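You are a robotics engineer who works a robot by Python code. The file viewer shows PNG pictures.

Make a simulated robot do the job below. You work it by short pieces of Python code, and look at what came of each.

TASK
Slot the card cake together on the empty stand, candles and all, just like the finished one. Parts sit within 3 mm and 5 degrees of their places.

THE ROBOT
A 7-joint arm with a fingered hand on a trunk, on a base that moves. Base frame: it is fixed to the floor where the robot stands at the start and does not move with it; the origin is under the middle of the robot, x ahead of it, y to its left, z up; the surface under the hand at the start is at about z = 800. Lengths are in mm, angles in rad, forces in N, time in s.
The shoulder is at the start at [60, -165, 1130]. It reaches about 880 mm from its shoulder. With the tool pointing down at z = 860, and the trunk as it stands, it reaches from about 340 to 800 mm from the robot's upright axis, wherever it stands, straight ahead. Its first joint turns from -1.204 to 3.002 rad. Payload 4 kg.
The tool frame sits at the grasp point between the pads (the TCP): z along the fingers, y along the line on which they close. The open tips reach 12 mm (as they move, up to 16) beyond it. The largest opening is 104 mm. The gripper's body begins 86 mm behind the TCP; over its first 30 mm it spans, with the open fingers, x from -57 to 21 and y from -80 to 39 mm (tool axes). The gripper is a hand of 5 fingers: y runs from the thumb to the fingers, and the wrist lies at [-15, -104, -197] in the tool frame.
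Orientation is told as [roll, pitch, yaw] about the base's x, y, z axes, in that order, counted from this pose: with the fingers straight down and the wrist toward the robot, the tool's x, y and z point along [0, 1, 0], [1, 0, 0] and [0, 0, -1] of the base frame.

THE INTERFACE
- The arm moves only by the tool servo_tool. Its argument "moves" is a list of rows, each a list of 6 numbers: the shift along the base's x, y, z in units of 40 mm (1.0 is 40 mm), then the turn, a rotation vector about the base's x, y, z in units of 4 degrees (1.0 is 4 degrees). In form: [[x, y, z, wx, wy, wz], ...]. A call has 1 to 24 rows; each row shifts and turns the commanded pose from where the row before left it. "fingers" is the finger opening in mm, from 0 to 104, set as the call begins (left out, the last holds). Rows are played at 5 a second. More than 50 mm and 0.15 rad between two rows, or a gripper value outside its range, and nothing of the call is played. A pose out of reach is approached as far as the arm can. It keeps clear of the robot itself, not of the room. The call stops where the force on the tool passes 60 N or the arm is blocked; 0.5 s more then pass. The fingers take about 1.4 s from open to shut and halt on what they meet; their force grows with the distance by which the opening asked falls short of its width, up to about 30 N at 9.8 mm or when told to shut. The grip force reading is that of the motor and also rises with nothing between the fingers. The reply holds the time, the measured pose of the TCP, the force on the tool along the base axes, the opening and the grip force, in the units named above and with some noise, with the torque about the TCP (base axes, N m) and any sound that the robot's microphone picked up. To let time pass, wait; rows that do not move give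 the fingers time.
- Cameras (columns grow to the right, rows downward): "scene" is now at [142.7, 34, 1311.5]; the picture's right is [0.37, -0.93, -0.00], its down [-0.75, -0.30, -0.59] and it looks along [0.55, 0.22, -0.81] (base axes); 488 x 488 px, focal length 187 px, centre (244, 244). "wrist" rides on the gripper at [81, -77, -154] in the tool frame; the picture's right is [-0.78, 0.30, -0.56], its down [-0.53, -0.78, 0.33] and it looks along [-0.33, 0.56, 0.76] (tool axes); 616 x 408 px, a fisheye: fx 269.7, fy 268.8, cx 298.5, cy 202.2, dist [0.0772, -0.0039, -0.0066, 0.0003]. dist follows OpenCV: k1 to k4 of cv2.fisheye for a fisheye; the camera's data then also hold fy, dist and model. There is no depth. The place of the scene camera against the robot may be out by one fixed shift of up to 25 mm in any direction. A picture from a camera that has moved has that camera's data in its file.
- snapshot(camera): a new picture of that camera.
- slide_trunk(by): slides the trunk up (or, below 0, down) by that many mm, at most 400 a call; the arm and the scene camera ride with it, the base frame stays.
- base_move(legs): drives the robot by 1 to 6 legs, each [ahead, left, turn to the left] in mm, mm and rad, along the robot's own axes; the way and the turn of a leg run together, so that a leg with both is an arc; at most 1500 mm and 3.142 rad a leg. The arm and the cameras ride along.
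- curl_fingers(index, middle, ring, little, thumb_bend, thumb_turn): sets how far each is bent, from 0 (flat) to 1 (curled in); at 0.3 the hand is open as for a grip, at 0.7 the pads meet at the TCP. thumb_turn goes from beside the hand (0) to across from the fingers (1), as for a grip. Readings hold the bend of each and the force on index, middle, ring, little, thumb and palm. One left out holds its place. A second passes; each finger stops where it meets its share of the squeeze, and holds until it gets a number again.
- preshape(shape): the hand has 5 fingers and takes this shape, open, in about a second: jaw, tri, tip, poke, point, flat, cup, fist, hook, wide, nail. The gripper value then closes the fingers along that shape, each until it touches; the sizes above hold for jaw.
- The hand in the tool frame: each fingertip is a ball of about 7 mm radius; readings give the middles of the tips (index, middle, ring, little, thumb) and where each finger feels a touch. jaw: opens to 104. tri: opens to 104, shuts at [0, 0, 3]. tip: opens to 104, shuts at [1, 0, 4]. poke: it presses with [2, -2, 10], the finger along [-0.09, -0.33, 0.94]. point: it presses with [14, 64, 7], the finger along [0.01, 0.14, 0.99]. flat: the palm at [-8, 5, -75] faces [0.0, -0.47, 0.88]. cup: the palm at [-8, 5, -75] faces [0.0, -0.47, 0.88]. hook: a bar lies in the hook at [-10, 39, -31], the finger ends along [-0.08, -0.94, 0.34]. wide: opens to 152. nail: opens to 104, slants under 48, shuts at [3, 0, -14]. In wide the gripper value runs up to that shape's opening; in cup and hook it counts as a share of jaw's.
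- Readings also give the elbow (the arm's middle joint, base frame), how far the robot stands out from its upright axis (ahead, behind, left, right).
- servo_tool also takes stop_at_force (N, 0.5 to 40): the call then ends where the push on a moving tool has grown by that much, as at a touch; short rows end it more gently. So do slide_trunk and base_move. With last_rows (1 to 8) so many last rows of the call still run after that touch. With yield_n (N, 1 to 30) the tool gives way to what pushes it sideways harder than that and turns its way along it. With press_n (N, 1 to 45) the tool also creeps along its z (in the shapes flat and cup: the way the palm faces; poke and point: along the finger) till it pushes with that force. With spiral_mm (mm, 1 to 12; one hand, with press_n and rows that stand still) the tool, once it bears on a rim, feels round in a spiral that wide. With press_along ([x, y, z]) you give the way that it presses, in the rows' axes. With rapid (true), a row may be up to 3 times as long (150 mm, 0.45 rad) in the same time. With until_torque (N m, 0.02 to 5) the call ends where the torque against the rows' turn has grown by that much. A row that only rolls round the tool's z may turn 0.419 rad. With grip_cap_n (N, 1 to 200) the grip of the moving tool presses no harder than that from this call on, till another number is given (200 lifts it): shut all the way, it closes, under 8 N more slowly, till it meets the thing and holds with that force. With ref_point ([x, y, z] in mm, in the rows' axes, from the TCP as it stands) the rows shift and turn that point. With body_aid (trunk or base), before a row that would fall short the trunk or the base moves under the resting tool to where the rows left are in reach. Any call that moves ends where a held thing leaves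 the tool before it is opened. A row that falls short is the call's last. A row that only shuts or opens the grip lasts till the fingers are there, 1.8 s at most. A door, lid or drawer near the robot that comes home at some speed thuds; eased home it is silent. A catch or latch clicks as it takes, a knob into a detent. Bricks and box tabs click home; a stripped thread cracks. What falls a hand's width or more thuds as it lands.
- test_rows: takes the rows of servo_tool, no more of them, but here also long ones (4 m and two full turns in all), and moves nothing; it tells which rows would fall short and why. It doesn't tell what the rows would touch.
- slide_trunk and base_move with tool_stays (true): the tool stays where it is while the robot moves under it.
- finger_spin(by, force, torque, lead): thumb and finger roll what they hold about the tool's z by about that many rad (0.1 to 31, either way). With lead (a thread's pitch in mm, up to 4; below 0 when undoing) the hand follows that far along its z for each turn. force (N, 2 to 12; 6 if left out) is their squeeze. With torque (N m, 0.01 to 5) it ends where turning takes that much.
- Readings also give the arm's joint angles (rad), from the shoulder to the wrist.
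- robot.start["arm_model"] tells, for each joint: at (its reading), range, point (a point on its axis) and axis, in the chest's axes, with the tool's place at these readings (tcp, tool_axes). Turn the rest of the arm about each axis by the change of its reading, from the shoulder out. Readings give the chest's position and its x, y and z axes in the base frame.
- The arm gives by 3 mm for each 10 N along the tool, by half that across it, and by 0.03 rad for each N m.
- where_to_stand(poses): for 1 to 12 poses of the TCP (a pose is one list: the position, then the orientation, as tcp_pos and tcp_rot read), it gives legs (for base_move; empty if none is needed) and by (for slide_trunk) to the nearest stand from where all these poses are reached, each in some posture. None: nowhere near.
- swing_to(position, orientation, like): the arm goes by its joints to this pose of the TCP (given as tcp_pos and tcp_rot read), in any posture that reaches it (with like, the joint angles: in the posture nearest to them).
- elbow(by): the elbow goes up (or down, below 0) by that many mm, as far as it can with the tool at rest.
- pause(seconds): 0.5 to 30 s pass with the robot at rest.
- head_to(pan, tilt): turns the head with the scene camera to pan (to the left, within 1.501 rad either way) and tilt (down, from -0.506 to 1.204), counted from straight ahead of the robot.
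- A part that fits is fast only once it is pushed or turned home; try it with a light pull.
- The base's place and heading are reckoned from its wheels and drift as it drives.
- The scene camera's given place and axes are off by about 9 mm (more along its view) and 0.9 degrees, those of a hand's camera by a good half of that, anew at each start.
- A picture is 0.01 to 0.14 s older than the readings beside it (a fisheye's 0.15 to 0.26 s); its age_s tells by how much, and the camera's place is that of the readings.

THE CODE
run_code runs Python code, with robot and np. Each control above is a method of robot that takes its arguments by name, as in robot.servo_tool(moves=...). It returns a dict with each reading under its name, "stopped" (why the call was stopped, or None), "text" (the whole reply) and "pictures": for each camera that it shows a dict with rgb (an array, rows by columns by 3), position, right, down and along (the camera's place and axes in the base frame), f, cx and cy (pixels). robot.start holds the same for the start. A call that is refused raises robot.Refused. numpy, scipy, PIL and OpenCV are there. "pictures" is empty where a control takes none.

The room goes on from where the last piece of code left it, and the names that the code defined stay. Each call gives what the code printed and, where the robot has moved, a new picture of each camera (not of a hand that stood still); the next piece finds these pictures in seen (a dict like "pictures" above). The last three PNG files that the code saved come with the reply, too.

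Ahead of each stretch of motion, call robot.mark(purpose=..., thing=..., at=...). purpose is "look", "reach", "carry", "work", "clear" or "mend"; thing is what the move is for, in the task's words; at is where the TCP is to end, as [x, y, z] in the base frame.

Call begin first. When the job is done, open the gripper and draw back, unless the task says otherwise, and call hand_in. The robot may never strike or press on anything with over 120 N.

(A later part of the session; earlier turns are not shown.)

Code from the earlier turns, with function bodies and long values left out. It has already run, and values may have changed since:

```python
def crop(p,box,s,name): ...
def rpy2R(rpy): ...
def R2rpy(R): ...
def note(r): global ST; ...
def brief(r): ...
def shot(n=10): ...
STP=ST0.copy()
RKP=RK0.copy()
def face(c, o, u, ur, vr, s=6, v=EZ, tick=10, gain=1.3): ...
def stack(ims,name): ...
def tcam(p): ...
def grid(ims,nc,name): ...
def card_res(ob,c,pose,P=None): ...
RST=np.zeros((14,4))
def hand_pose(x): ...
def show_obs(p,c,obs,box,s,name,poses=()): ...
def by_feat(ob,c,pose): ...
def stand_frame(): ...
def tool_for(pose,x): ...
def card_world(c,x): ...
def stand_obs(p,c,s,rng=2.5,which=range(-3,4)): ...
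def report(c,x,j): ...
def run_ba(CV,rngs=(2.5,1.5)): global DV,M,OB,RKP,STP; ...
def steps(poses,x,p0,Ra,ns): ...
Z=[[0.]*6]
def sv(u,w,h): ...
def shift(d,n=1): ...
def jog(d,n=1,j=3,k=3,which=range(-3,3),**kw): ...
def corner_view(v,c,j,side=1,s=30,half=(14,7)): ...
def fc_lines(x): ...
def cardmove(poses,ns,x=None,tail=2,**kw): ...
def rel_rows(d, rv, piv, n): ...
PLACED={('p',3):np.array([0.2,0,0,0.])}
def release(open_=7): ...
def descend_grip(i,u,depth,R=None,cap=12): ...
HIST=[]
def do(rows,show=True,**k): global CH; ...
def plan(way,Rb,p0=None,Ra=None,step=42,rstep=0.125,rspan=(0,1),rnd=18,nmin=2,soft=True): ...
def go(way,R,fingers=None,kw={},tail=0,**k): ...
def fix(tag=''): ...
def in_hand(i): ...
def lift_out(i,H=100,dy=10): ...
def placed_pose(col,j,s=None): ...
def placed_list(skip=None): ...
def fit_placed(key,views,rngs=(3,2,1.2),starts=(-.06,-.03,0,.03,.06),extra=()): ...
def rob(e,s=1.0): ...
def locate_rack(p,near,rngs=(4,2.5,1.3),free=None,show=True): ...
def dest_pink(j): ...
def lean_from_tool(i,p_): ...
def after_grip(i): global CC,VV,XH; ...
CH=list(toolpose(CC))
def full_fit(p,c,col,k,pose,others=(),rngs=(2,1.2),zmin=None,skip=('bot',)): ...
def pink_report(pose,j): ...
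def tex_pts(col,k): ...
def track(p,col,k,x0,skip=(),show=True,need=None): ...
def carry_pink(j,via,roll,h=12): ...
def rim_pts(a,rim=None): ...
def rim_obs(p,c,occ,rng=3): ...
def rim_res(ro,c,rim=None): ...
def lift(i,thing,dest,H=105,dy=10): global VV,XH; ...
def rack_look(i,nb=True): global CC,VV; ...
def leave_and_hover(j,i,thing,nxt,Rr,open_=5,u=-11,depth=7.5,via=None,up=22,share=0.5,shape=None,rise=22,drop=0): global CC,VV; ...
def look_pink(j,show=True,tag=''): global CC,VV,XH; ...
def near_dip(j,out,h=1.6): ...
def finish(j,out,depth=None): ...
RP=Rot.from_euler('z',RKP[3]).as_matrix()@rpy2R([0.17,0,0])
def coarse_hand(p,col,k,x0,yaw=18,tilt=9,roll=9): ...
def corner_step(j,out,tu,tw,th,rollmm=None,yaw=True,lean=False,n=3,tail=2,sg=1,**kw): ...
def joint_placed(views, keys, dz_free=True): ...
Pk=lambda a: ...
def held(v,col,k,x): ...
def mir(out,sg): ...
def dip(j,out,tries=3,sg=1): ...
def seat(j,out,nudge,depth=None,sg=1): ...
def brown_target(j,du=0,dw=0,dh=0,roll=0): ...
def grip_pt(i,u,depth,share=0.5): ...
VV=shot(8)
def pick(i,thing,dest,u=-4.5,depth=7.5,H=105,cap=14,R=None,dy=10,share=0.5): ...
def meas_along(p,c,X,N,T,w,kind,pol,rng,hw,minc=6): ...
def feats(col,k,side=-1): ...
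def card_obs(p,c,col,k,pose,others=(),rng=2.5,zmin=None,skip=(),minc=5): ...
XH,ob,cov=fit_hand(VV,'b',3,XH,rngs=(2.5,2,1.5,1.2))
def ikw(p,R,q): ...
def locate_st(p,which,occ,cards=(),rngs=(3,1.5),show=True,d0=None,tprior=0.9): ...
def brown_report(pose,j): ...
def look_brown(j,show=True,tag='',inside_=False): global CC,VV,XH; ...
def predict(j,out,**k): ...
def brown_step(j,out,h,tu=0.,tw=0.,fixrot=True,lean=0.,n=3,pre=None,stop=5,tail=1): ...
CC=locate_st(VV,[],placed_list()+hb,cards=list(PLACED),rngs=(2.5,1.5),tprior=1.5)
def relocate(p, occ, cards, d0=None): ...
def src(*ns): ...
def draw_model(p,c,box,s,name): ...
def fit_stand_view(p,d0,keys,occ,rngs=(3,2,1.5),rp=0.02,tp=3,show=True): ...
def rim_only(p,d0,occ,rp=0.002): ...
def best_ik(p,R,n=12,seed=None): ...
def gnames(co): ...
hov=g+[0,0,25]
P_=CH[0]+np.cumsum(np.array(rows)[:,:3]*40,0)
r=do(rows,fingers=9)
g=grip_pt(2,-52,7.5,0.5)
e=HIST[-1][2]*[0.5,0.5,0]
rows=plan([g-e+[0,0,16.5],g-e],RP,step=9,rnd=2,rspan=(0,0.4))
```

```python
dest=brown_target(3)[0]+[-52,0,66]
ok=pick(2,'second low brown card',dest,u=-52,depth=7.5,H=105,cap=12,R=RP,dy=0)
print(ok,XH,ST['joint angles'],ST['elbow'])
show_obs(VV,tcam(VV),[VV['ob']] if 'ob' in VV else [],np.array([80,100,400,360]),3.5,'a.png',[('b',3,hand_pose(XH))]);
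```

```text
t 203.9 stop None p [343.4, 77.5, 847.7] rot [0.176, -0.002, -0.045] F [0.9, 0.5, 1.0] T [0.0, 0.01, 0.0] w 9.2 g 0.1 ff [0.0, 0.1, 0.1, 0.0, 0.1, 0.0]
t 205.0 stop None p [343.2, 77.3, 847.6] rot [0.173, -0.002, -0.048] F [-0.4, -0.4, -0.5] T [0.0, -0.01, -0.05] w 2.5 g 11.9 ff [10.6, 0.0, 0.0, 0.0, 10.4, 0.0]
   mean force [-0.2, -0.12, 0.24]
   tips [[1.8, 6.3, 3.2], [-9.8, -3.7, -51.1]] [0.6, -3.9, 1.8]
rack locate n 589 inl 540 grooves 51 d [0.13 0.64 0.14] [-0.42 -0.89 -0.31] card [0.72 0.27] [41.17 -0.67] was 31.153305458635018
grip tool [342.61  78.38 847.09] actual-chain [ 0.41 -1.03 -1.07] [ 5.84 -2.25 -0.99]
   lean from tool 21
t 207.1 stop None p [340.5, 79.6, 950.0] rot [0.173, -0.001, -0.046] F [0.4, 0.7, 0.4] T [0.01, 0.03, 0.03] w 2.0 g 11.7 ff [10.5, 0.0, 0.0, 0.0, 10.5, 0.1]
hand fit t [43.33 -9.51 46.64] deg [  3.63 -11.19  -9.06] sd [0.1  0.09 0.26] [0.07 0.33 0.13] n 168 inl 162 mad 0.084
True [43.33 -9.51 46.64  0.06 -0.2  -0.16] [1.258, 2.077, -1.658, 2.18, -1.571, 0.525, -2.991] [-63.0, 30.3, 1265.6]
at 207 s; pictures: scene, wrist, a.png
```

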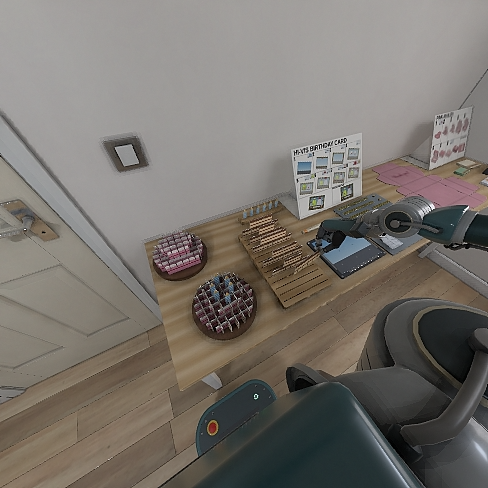

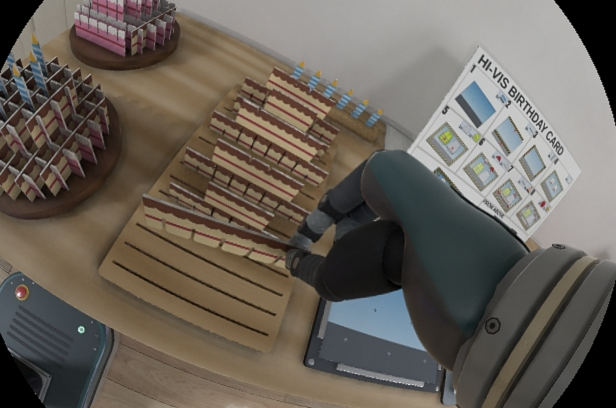

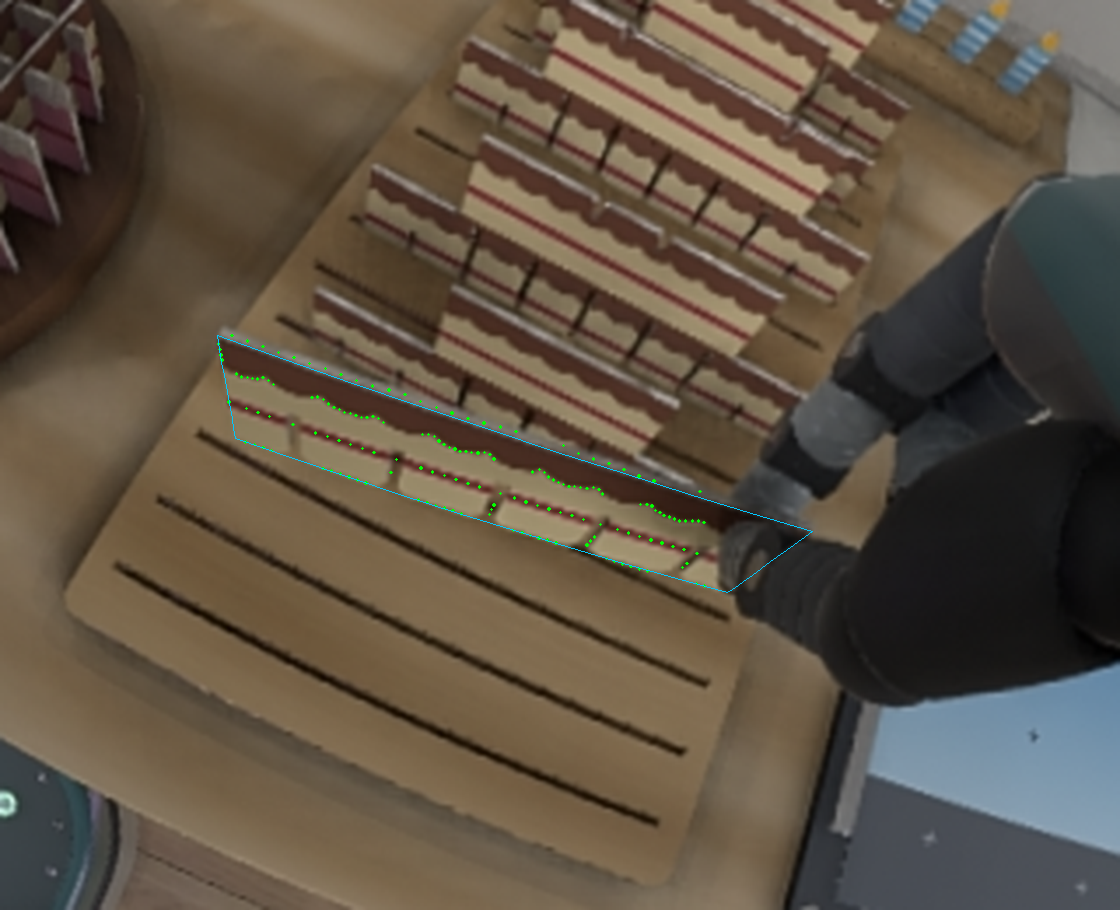

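```python
pT,RTl=tool_for(brown_target(3,0,-2,57),XH); print(pT,R2rpy(RTl))
for rs in ((0.03,0.55),(0.03,0.45),(0.05,0.7)):
    rows=plan([[440,160,975],[560,330,982],pT+[0,2,62],pT],RTl,rspan=rs,rnd=16)
    print(len(rows),robot.test_rows(moves=rows)['text'].split('\n')[0])
rows=plan([[440,160,975],[560,330,982],pT+[0,2,62],pT],RTl,rspan=(0.03,0.55),rnd=16)
print(CH[0]+np.cumsum(np.array(rows)[:,:3]*40,0))
```

```text
[591.25 528.54 914.37] [ 0.2  -0.05 -1.77]
24 every row is in reach
24 every row is in reach
23 every row is in reach
[[348.61  86.04 954.94]
 [362.65  97.41 958.03]
 [380.2  111.6  961.88]
 [397.74 125.8  965.73]
 [415.26 140.03 969.56]
 [432.31 154.74 973.05]
 [447.47 171.4  975.22]
 [460.99 189.76 976.22]
 [474.2  208.45 976.99]
 [487.39 227.14 977.76]
 [500.59 245.83 978.53]
 [513.78 264.53 979.3 ]
 [526.98 283.22 980.07]
 [540.14 301.93 980.84]
 [552.44 320.99 981.48]
 [564.03 356.75 981.23]
 [570.67 398.49 980.08]
 [577.18 440.26 978.91]
 [583.69 482.02 977.73]
 [590.06 522.74 971.39]
 [591.23 529.36 943.54]
 [591.25 528.9  925.78]
 [591.25 528.63 917.33]
 [591.25 528.54 914.37]]
at 207 s; pictures: scene, wrist
```

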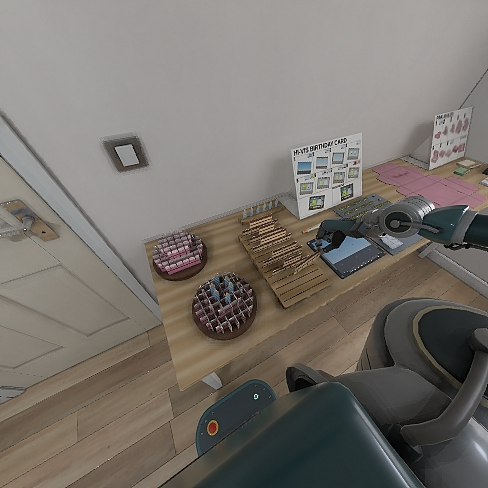

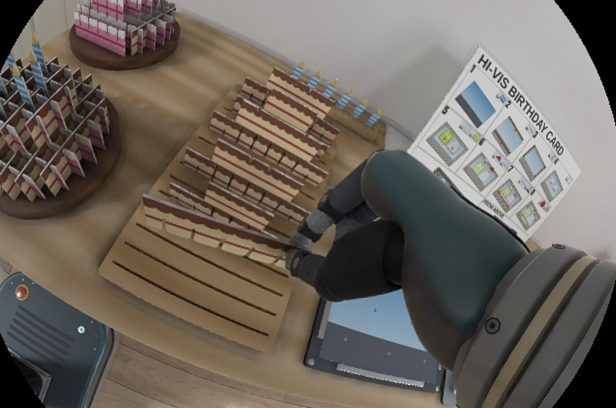

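```python
rows=plan([[440,160,975],[560,330,984],pT+[0,3,68],pT],RTl,rspan=(0.05,0.66),rnd=16)
tt=robot.test_rows(moves=rows)['text'].split('\n')[0]; print(tt)
if tt.startswith('every'):
    robot.mark(purpose='carry',thing='second low brown card',at=list(map(float,pT-[0,0,30])))
    r=do(rows); print(r['joint angles'])
    out=look_brown(3,tag='hover')
    im=draw_model(VV,CC,(60,120,400,408),3.4,'a.png')
    show_obs(VV,CC,[VV['ob']],np.array([60,120,400,408]),3.4,'b.png',[('b',3,card_world(CC,XH))]);
```

```text
every row is in reach
t 212.7 stop None p [591.0, 530.1, 912.8] rot [0.202, -0.047, -1.767] F [0.5, -1.2, 0.0] T [0.01, 0.0, -0.02] w 0.3 g 11.5 ff [10.1, 0.1, 0.0, 0.0, 9.9, 0.0]
[1.588, -0.068, -1.881, 1.133, -1.733, 1.946, -0.155]
locate rim 12 mad 0.06 cards [76, 0, 20, 24, 0, 128, 22, 95] mad 0.13 d [-0.05  0.7  -0.64] [-0.29  2.57 -0.53]
hover tool [591.79 531.53 911.88] act-chain [ 0.54  2.99 -2.49] in hand deg [  4.46 -12.04  -7.04] z 48.7 n 184 inl 1.00 sdz 0.28
far end (u,w,h) [ 0.22 -2.23 51.97]  near end [ 0.29 -5.81 53.17]  lean deg 1.10
at 213 s; pictures: scene, wrist, a.png, b.png
```

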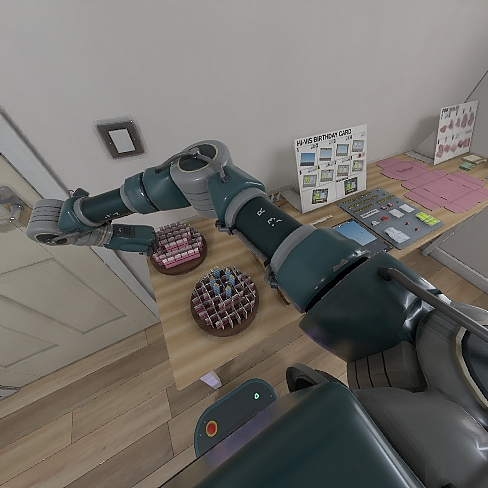

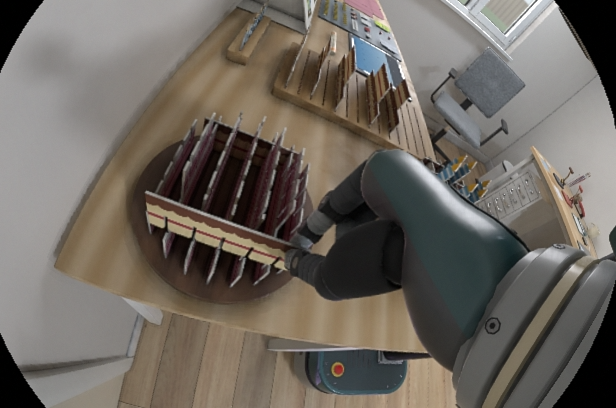

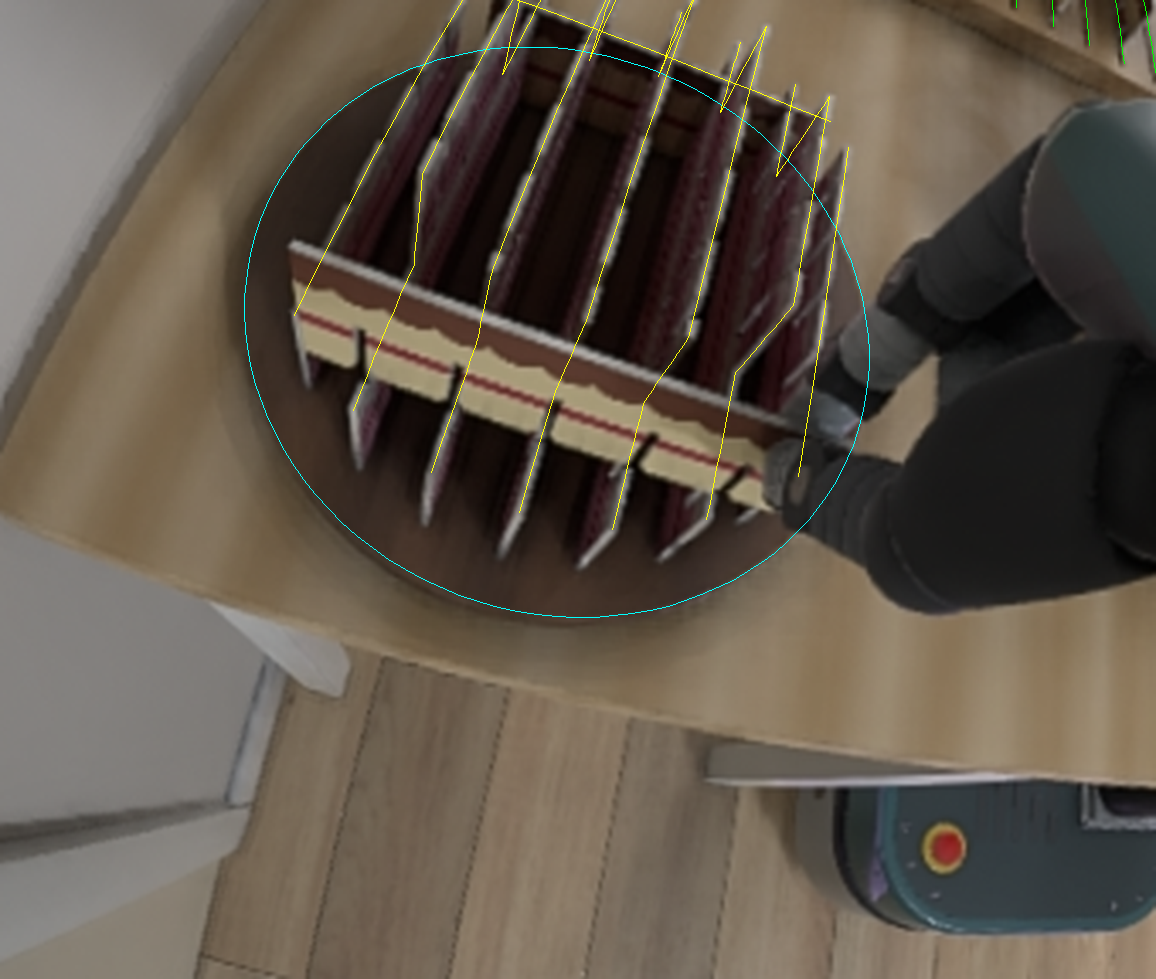

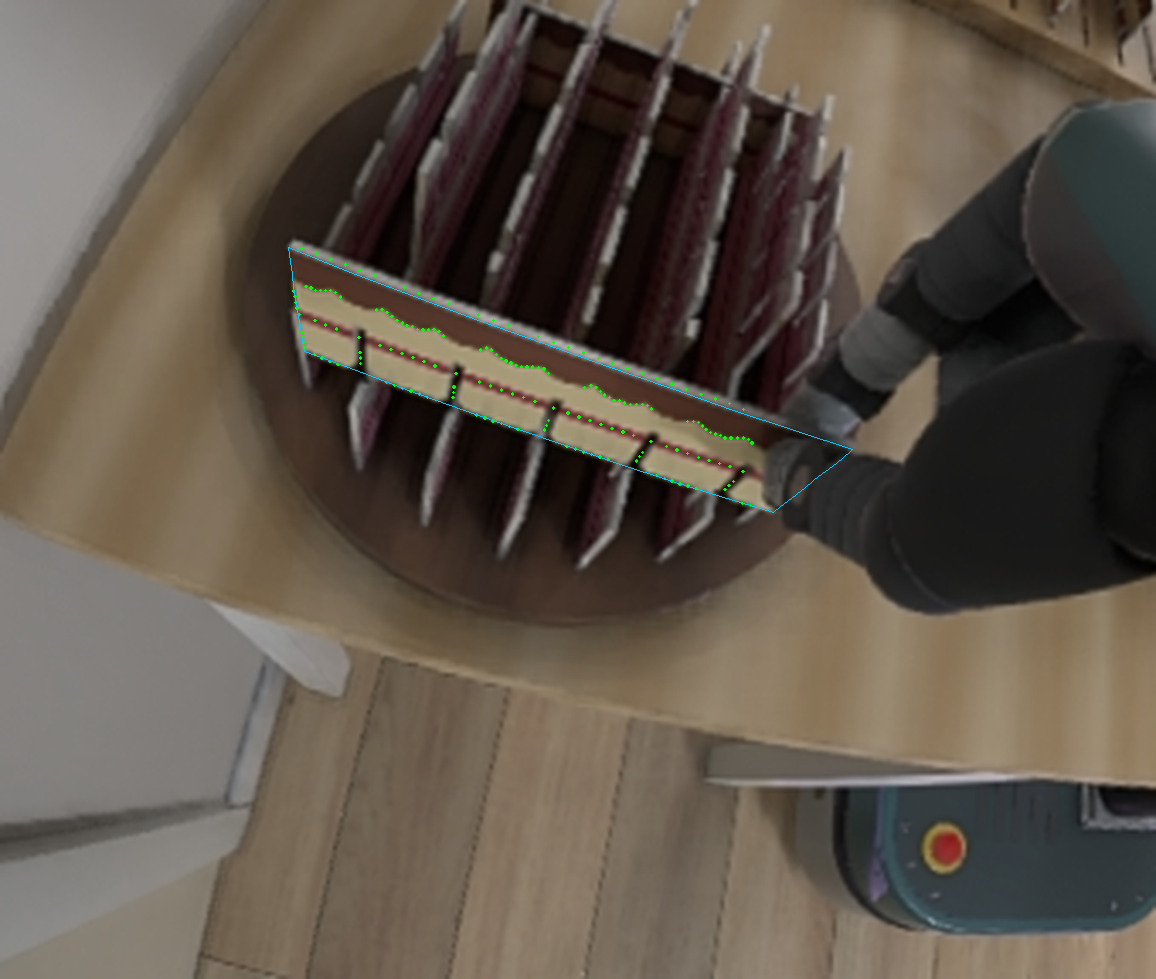

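```python
def grip_on_card():
    t,R=hand_pose(XH); ft=np.array(ST['fingertips']); print('tips in card frame: index',R.T@(ft[0]-t),'middle',R.T@(ft[1]-t),'thumb',R.T@(ft[4]-t))
grip_on_card()
ims=[]
for j in (-2,-1,2):
    t,R=placed_pose('p',j); sg=1 if j<0 else -1
    ims.append(face(CC,t+R[:,1]*sg,R[:,0],(20,95),(-5,90),s=6,gain=1.8,tick=11))
grid(ims,3,'a.png')
ims=[face(CC,np.r_[STP[:2],STP[2]+45],stand_frame()[1],(-70,70),(30,100),s=8,v=stand_frame()[2],tick=22,gain=1.5)]
stack(ims,'b.png')
print([(k,[(o[0]['n'],len(o[2])) for o in ob]) for k,ob in zip(PLACED,VV['co'])])
```

```text
tips in card frame: index [-49.82   5.07  36.54] middle [-71.11  -9.72  95.46] thumb [-51.17  -5.93  36.79]
[(('p', 3), [('stripe1', 21), ('scal1', 44), ('end', 7), ('end', 4)]), (('p', 2), []), (('p', 1), [('ptop1', 4), ('ptop2', 16)]), (('p', 0), [('ptop1', 7), ('ptop2', 17)]), (('p', -1), []), (('p', -2), [('stripe1', 14), ('scal1', 50), ('stripe2', 17), ('scal2', 40), ('end', 7)]), (('p', -3), [('scal1', 17), ('end', 3), ('end', 2)]), (('b', -3), [('stripe1', 17), ('scal1', 46), ('top1', 28), ('iend', 4)])]
at 213 s; pictures: a.png, b.png
```

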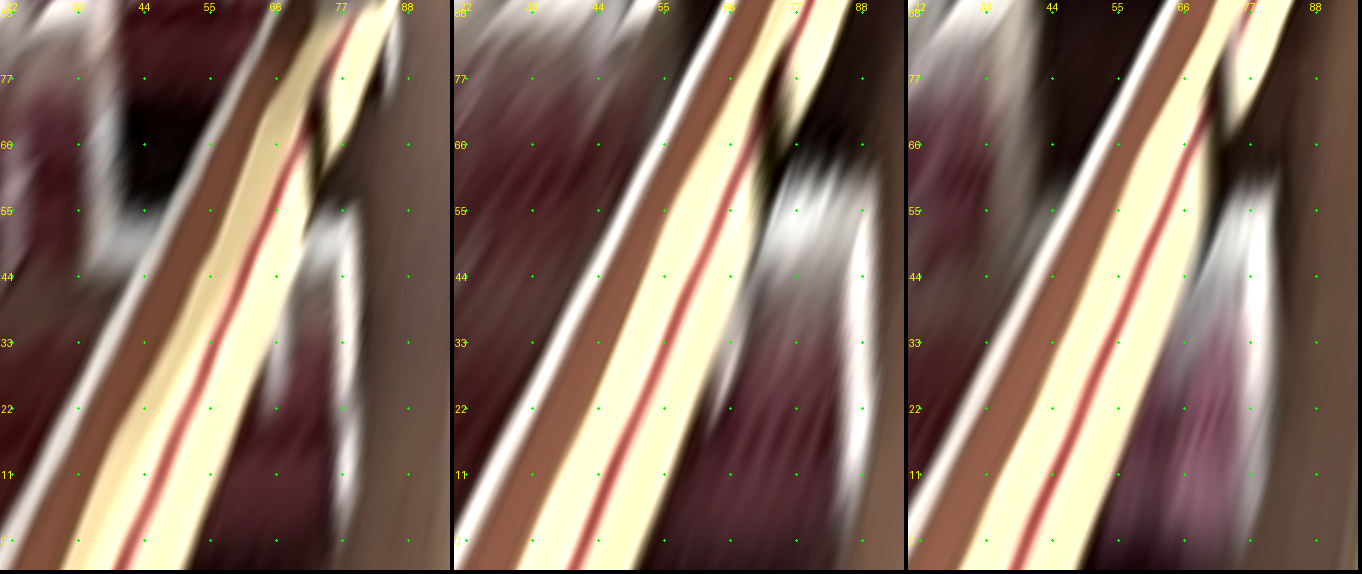

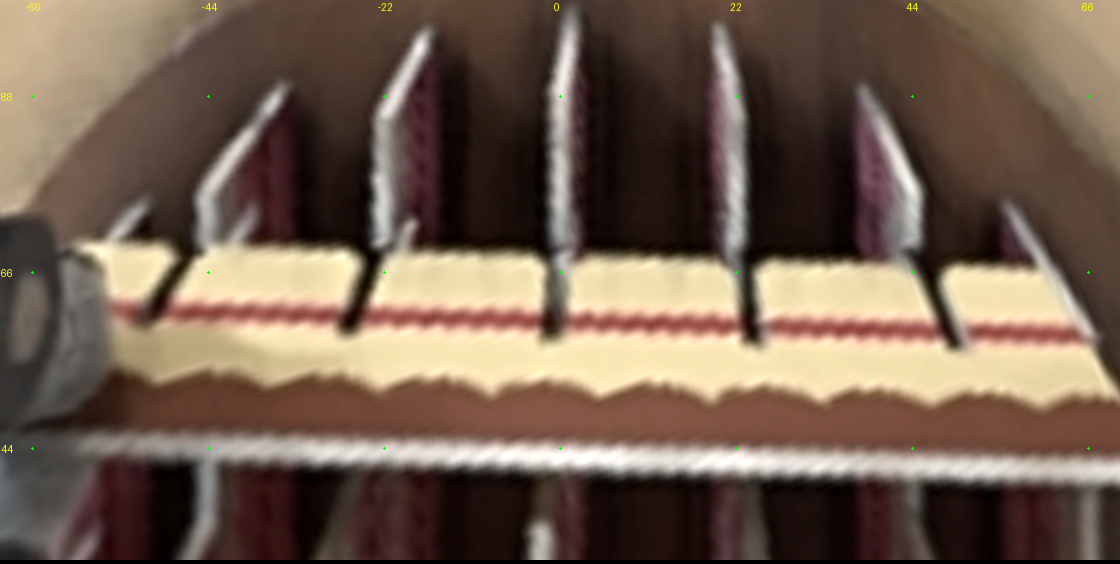

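```python
r=brown_step(3,out,28,tw=0.0,lean=1.0,n=3,pre=50,stop=2.5,tail=1)
out=look_brown(3,tag='in slots'); grip_on_card()
show_obs(VV,CC,[VV['ob']],np.array([60,120,400,408]),3.4,'b.png',[('b',3,card_world(CC,XH))]);
```

```text
t 214.6 stop None p [592.6, 523.1, 888.7] rot [0.212, -0.069, -1.739] F [-0.1, 0.5, 0.3] T [-0.01, 0.02, -0.02] w 0.3 g 11.7 ff [10.0, 0.0, 0.1, 0.1, 9.9, 0.1]
locate rim 13 mad 0.06 cards [91, 139, 0, 22, 0, 141, 16, 84] mad 0.12 d [-0.63 -0.93  0.22] [0.51 1.79 2.26]
in slots tool [591.05 524.23 889.87] act-chain [0.66 0.54 0.63] in hand deg [  4.51 -11.39  -7.35] z 48.6 n 176 inl 0.99 sdz 0.31
far end (u,w,h) [ 0.24  2.28 31.61]  near end [ 0.24  2.9  30.56]  lean deg -0.32
tips in card frame: index [-49.57   4.87  37.01] middle [-70.11 -10.02  96.17] thumb [-50.85  -6.14  37.28]
at 215 s; pictures: scene, wrist, b.png
```

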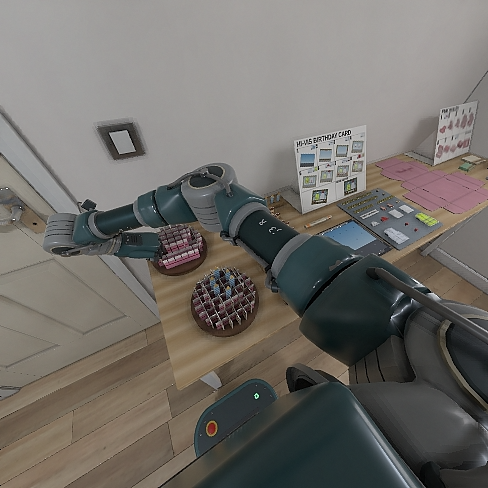

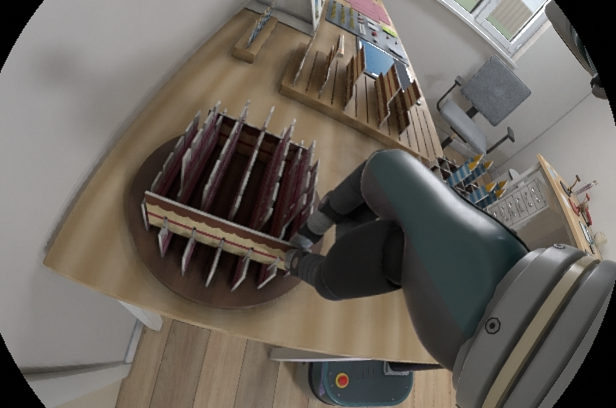

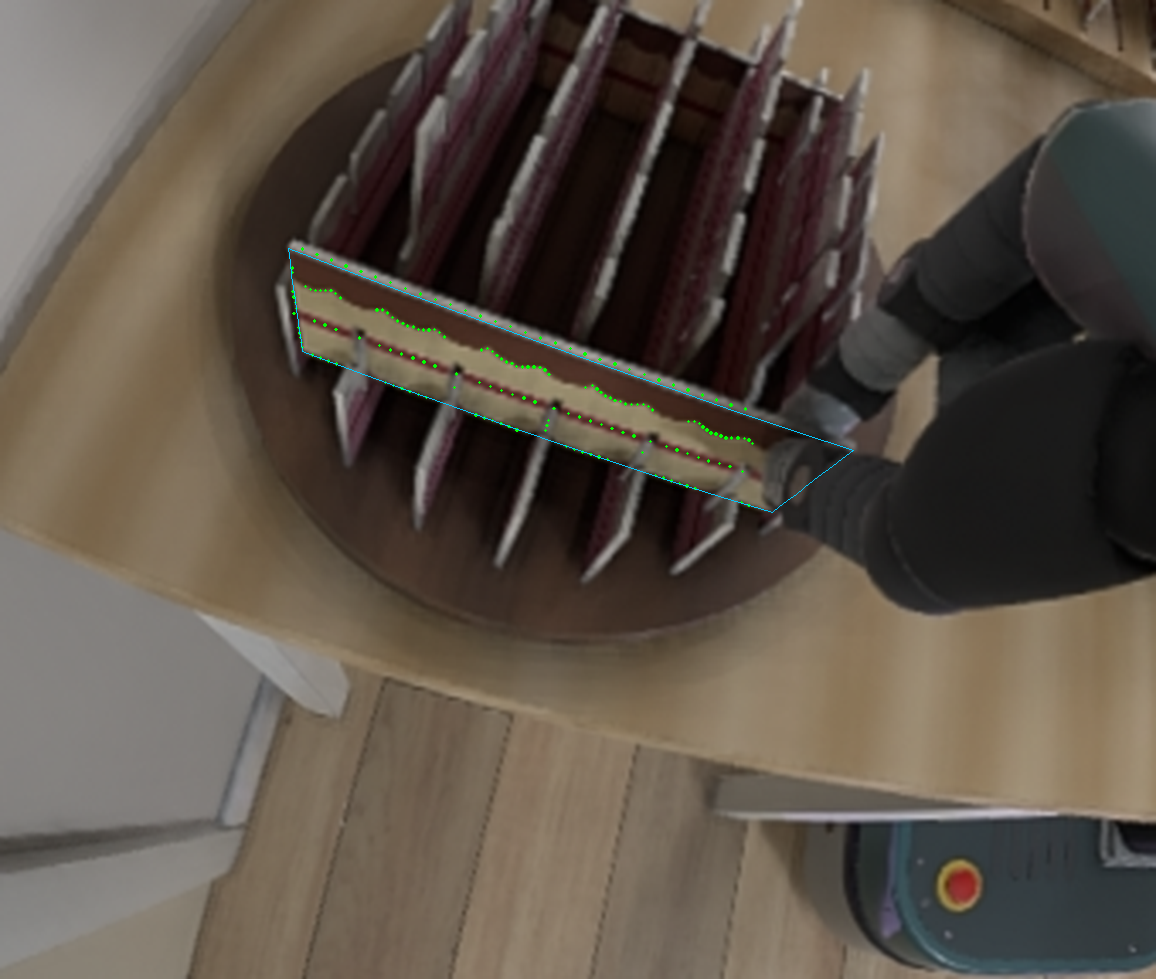

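```python
ims=[]
for j in (-2,-1,1,2):
    t,R=placed_pose('p',j); sg=1 if j<0 else -1
    ims.append(face(CC,t+R[:,1]*sg,R[:,0],(40,95),(-5,70),s=6,gain=1.8,tick=11))
grid(ims,4,'a.png')
crop(VV,(135,190,305,300),7,'b.png')
print([(k,[(o[0]['n'],len(o[2])) for o in ob]) for k,ob in zip(PLACED,VV['co'])])
for k,ob in zip(PLACED,VV['co']):
    for o in ob: 
        e=card_res([o],CC,placed_pose(*k)); print(k,o[0]['n'],len(e),'%.2f'%np.median(e),end=' | ')
    print()
_=rim_only(VV,CC['d'].copy(),placed_list()+[('b',3,card_world(CC,XH))])
```

```text
[(('p', 3), [('stripe1', 24), ('scal1', 58), ('end', 7), ('end', 2)]), (('p', 2), [('stripe1', 11), ('scal1', 67), ('stripe2', 16), ('scal2', 37), ('end', 7), ('slot', 1)]), (('p', 1), []), (('p', 0), [('ptop1', 4), ('ptop2', 18)]), (('p', -1), []), (('p', -2), [('stripe1', 15), ('scal1', 64), ('stripe2', 15), ('scal2', 40), ('end', 7)]), (('p', -3), [('scal1', 14), ('end', 2)]), (('b', -3), [('stripe1', 18), ('scal1', 44), ('top1', 20), ('iend', 2)])]
('p', 3) stripe1 24 0.35 | ('p', 3) scal1 58 -0.07 | ('p', 3) end 7 0.34 | ('p', 3) end 2 -0.18 | 
('p', 2) stripe1 11 -0.41 | ('p', 2) scal1 67 -0.02 | ('p', 2) stripe2 16 -0.13 | ('p', 2) scal2 37 0.05 | ('p', 2) end 7 0.13 | ('p', 2) slot 1 0.56 | 

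('p', 0) ptop1 4 0.09 | ('p', 0) ptop2 18 0.10 | 

('p', -2) stripe1 15 0.10 | ('p', -2) scal1 64 0.01 | ('p', -2) stripe2 15 0.12 | ('p', -2) scal2 40 0.03 | ('p', -2) end 7 0.25 | 
('p', -3) scal1 14 -0.26 | ('p', -3) end 2 0.34 | 
('b', -3) stripe1 18 0.03 | ('b', -3) scal1 44 0.01 | ('b', -3) top1 20 -0.89 | ('b', -3) iend 2 0.42 | 
rim n 33 angles [  0. 358.] d [-0.7  -1.04  0.22] [0.41 1.73 2.53] sd [0.19 0.23 0.4 ]
[  0.   6.  12.  30. 136. 142. 330. 336. 342. 348. 354.] [-0.03 -0.06 -0.08  0.17  0.13 -0.11 -0.06 -0.13  0.04  0.11  0.04]
at 215 s; pictures: a.png, b.png
```

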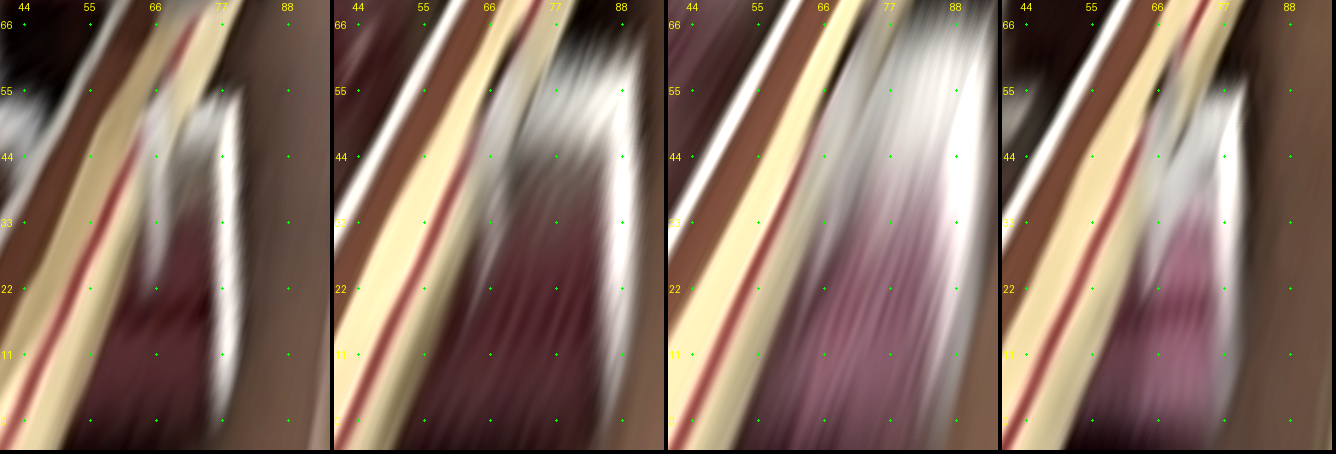

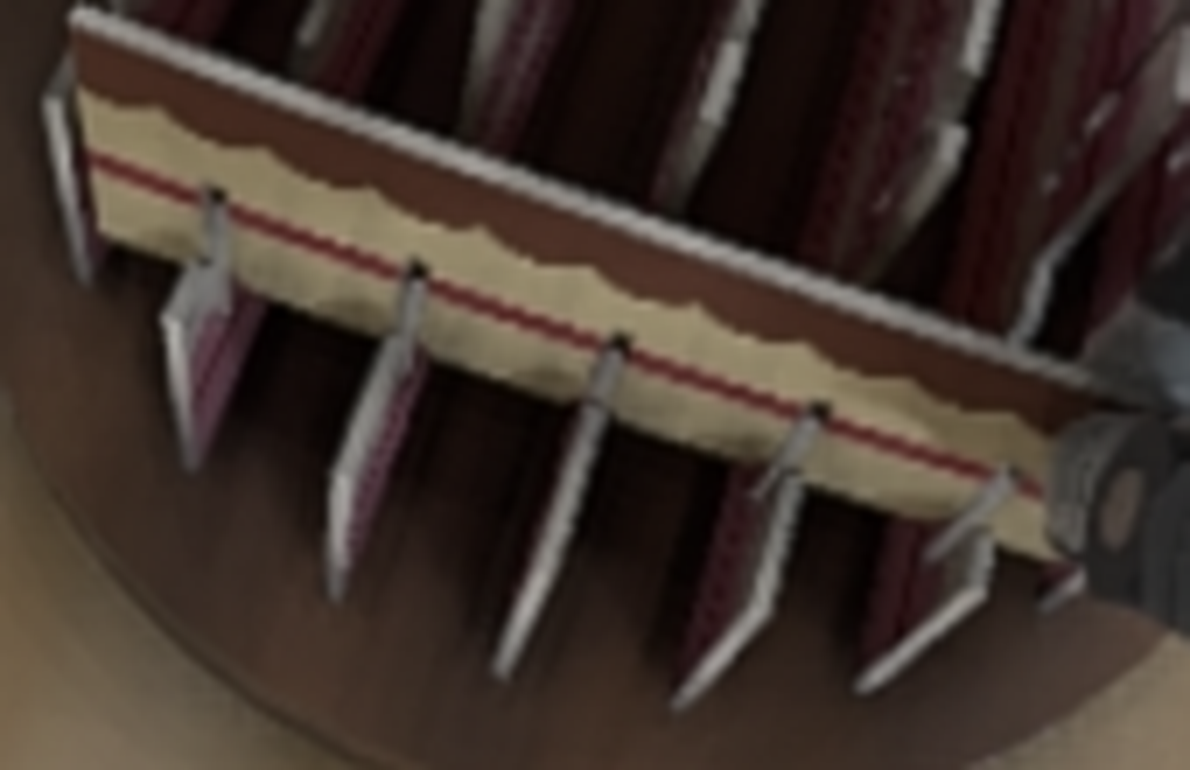

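```python
r=do(shift([0,0.9,-4])+shift([0,0,-5.5])+Z,stop_at_force=2.5)
if not r['stopped']:
    up=CH[0]+[4,-6,66]
    robot.mark(purpose='clear',thing='second low brown card',at=list(map(float,up)))
    rows=Z+shift([-0.5,0,5])+shift([-0.5,0,14])+shift([1,-1,22])+shift([3,-3,17])+shift([1,-2,8])
    r=do(rows,fingers=8)
    VV=shot(12); VV['open']=True
    PLACED['b',3]=np.zeros(4)
    CC=locate_st(VV,[],placed_list(),cards=[k for k in PLACED if k!=('b',3)],rngs=(4,2.5,1.5),tprior=1.5); fix('after')
    ps,ob,sd=full_fit(VV,CC,'b',3,brown_target(3),placed_list(('b',3)),rngs=(3,2,1.2),zmin=STP[2]+2); print(sd,[(o[0]['n'],len(o[2])) for o in ob]); brown_report(ps,3)
    show_obs(VV,CC,[ob],np.array([120,150,350,350]),5,'a.png',[('b',3,brown_target(3)),('b',3,brown_target(-3))]);
```

```text
t 215.4 stop None p [589.9, 524.2, 880.8] rot [0.212, -0.069, -1.737] F [0.2, -0.3, 0.5] T [-0.01, 0.0, -0.02] w 0.3 g 12.0 ff [10.1, 0.0, 0.0, 0.0, 10.3, 0.0]
t 217.9 stop None p [594.1, 518.8, 943.9] rot [0.216, -0.067, -1.736] F [-0.1, 0.4, 0.8] T [-0.01, 0.01, -0.01] w 8.1 g 0.1 ff [0.1, 0.0, 0.1, 0.0, 0.0, 0.0]
locate rim 21 mad 0.18 cards [69, 0, 24, 24, 0, 98, 60, 104] mad 0.17 d [-0.04  1.4  -0.89] [-0.79  1.81 -0.39]
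after tool [593.82 519.16 943.36] actual-chain [-0.56  0.57 -2.38] [-3.6 -0.9  3.3]
[0.1  0.11 0.41 0.   0.01 0.  ] [('stripe1', 29), ('scal1', 72), ('top1', 38), ('end', 8), ('end', 9), ('slot', 1), ('gap', 1), ('send', 1), ('iend', 4), ('send', 1)]
far end (u,w,h) [-0.12 -0.91  1.85]  near end [-0.12 -0.78  1.22]  lean deg 0.36
at 218 s; pictures: scene, wrist, a.png
```

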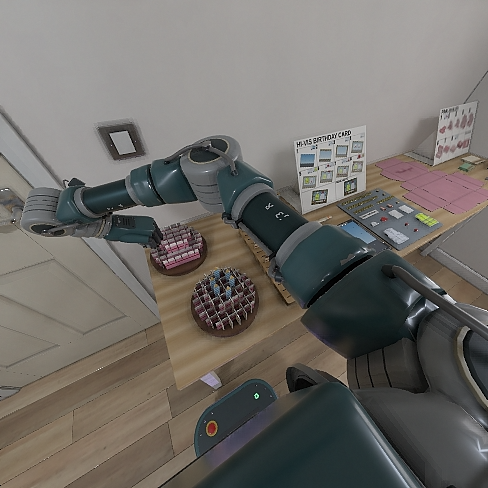

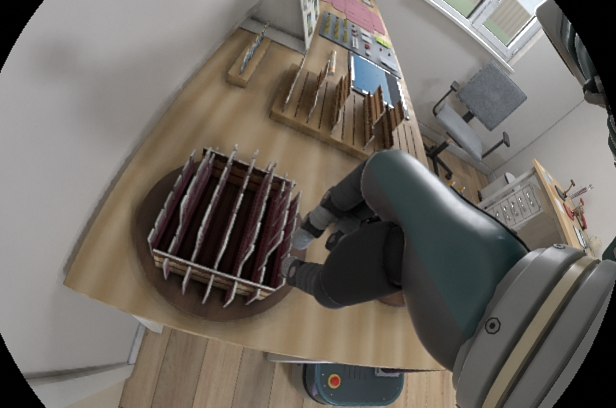

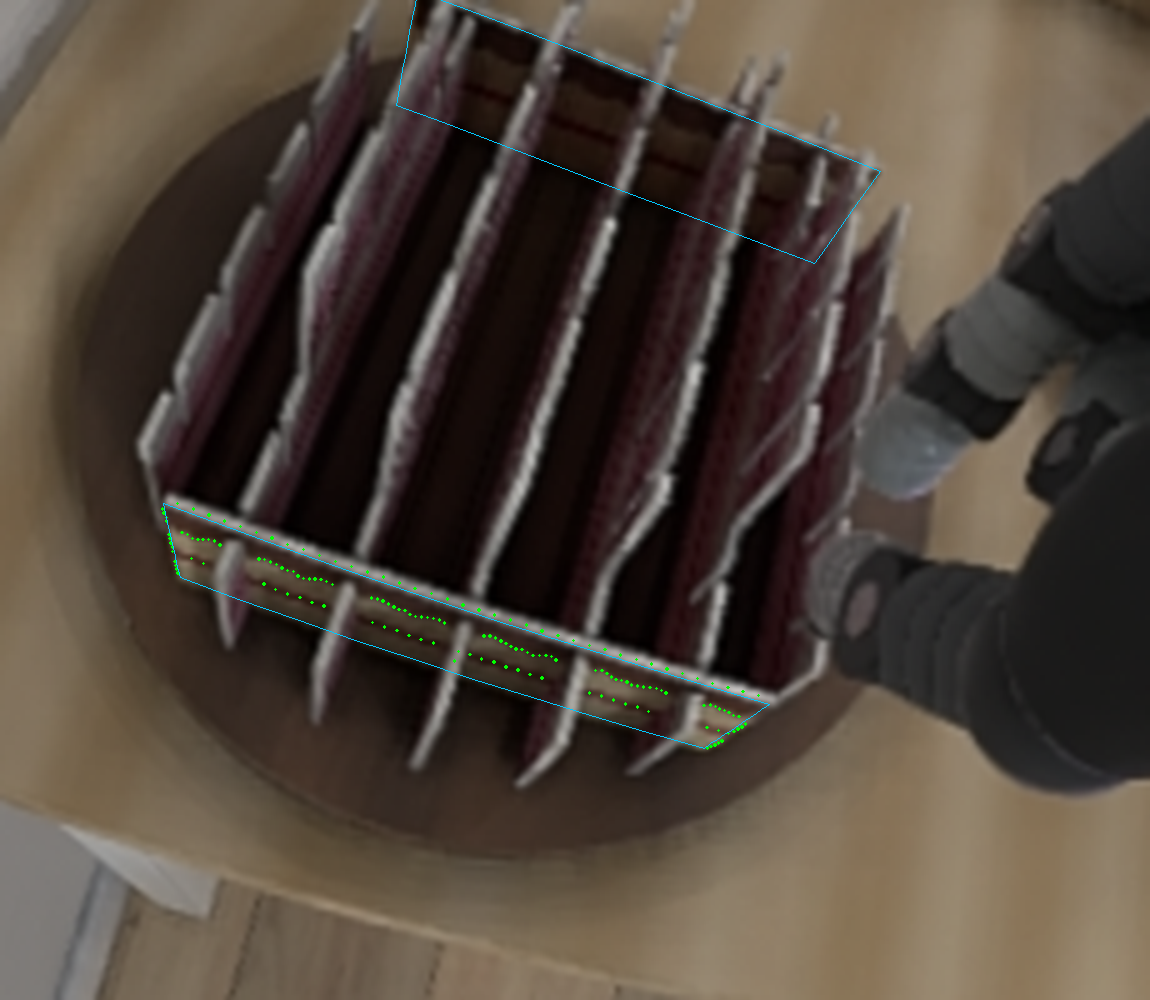

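```python
Rr=rpy2R([0,0,RKP[3]])
def to_rack(i,thing,u=-4.5,depth=7.5,via=None,rspan=(0.03,0.8),pre=[],p0=None,op=9):
    g=grip_pt(i,u,depth); hov=g+[0,0,25]
    way=(via if via is not None else [])+[hov+[(560-hov[0])*0.1,22,30],hov]
    rows=pre+plan(way,Rr,rspan=rspan,rnd=20,p0=CH[0] if p0 is None else p0,Ra=CH[1])
    tt=robot.test_rows(moves=rows)['text'].split('\n')[0]; print(len(rows),tt)
    if not tt.startswith('every'): return None
    robot.mark(purpose='reach',thing=thing,at=list(map(float,g)))
    r=do(rows,fingers=op); print(r['joint angles'],r['elbow']); rack_look(i); return r
robot.mark(purpose='reach',thing='tall brown card in the rack',at=list(map(float,grip_pt(4,-4.5,7.5))))
r=note(robot.preshape(shape='tri')); brief(r)
to_rack(4,'tall brown card in the rack',via=[[560,330,962]])
draw_model(VV,CC,(100,60,460,408),3,'a.png');
```

```text
t 218.8 stop None p [594.0, 518.7, 943.6] rot [0.213, -0.069, -1.736] F [-0.6, -0.3, -0.2] T [-0.01, 0.0, -0.02] w 94.3 g 0.1 ff [0.0, 0.0, 0.1, 0.1, 0.1, 0.0]
20 every row is in reach
t 223.9 stop None p [392.7, 123.2, 911.5] rot [0.003, -0.005, -0.05] F [0.8, -0.1, -0.2] T [-0.05, -0.01, -0.05] w 7.7 g 0.0 ff [0.0, 0.0, 0.1, 0.1, 0.0, 0.0]
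[1.894, 1.918, -2.135, 2.286, -2.18, 0.881, -2.536] [-11.2, 9.4, 1153.1]
  card 4 234 234 [-0.17  0.1 ] lean 2 was 2
rack locate n 723 inl 687 grooves 76 d [0.34 0.66 0.25] [-1.74 -0.96  0.74] card [-0.11  0.1 ] [2.19 0.11] was 2.3835244322867712
rack hover tool [392.53 123.04 912.05] actual-chain [ 0.4  -0.56 -1.11] [ 3.59 -4.06 -2.77]
at 224 s; pictures: scene, wrist, a.png
```

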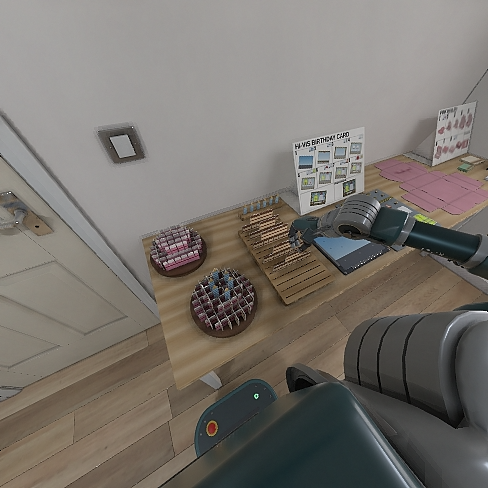

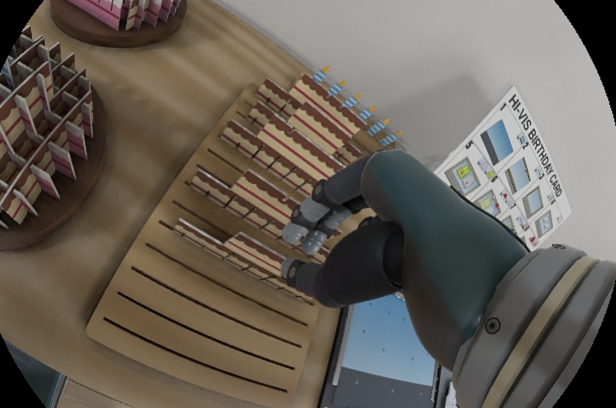

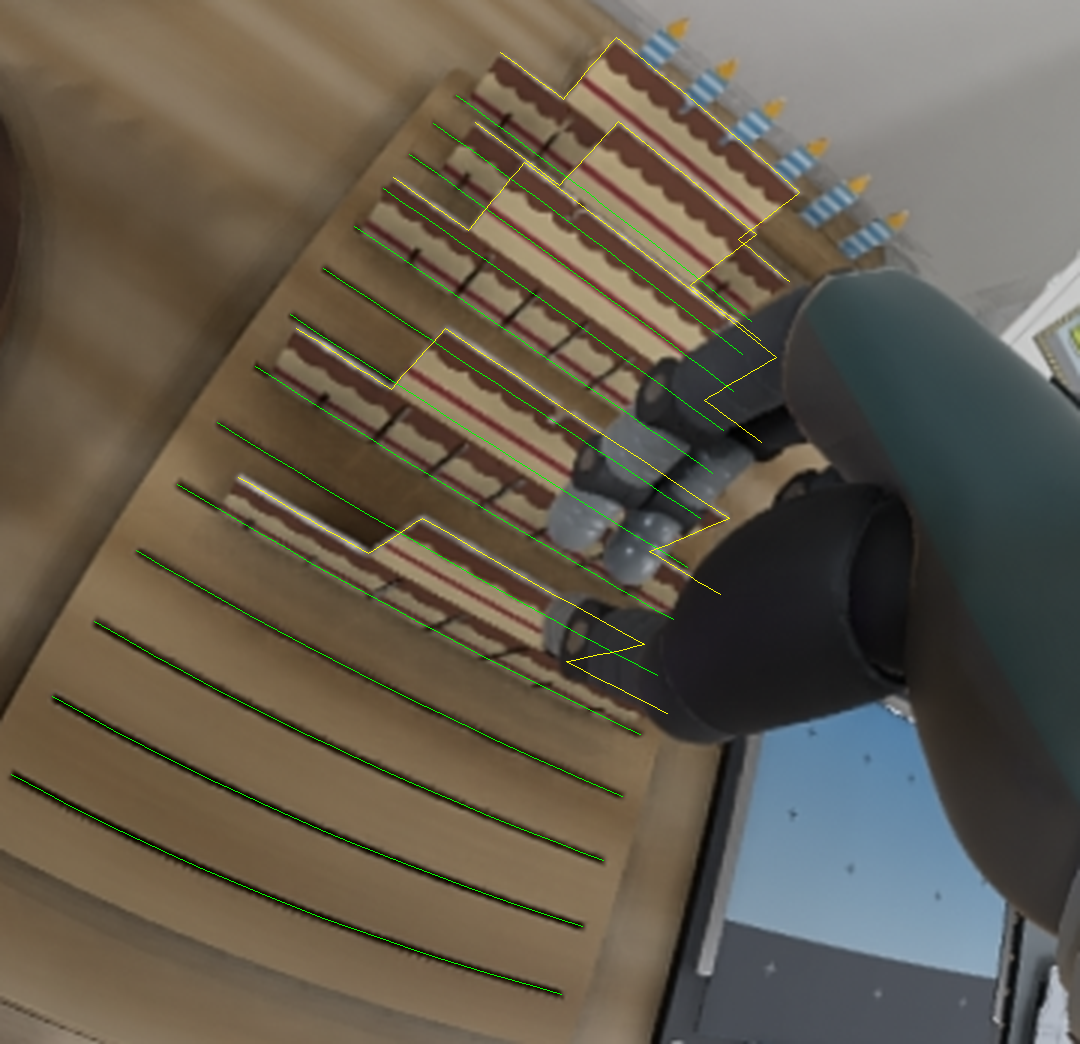

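```python
dest=brown_target(-2)[0]+[-4.5,0,101]
ok=pick(4,'tall brown card',dest,u=-4.5,depth=7.5,H=105,cap=14,dy=10)
print(ok,XH,ST['joint angles'],ST['elbow']); grip_on_card()
show_obs(VV,tcam(VV),[VV['ob']] if 'ob' in VV else [],np.array([100,130,400,380]),3.5,'a.png',[('b',2,hand_pose(XH))]);
```

```text
t 225.5 stop None p [392.9, 124.3, 887.8] rot [0.003, -0.005, -0.05] F [-0.7, -0.8, -0.1] T [0.03, 0.01, -0.02] w 7.7 g 0.0 ff [0.0, 0.0, 0.0, 0.0, 0.1, 0.1]
t 226.8 stop None p [392.8, 124.2, 887.7] rot [0.001, -0.005, -0.05] F [0.0, 0.2, 0.0] T [0.0, -0.01, -0.02] w 0.1 g 14.2 ff [5.7, 7.6, 0.1, 0.0, 13.1, 0.1]
   mean force [0.08, -0.03, 0.01]
   tips [[9.0, 5.9, 3.0], [-6.6, 6.6, 4.1]] [0.1, -6.0, 1.7]
rack locate n 643 inl 590 grooves 76 d [ 1.08  1.91 -0.56] [0.31 0.76 0.58] card [0.14 0.13] [24.39 -2.04] was 7.207930478023785
grip tool [392.68 123.49 887.37] actual-chain [ 0.79 -0.27 -0.78] [ 3.06 -3.9  -1.89]
   lean from tool 11
t 228.9 stop None p [390.5, 132.2, 992.6] rot [0.001, -0.003, -0.05] F [0.2, -0.3, -0.4] T [0.0, -0.03, 0.03] w 0.1 g 13.8 ff [6.0, 6.9, 0.2, 0.0, 12.9, 0.0]
hand fit t [ 3.53 -4.33 79.25] deg [ 3.39 -0.63  0.19] sd [0.12 0.1  0.32] [0.06 0.09 0.04] n 257 inl 256 mad 0.064
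True [ 3.53 -4.33 79.25  0.06 -0.01  0.  ] [1.868, 1.92, -1.843, 2.354, -1.965, 1.08, -2.581] [-11.8, 12.7, 1164.5]
tips in card frame: index [ 3.87  6.17 75.49] middle [-12.85   5.46  76.47] thumb [-4.3  -6.23 77.27]
at 229 s; pictures: scene, wrist, a.png
```

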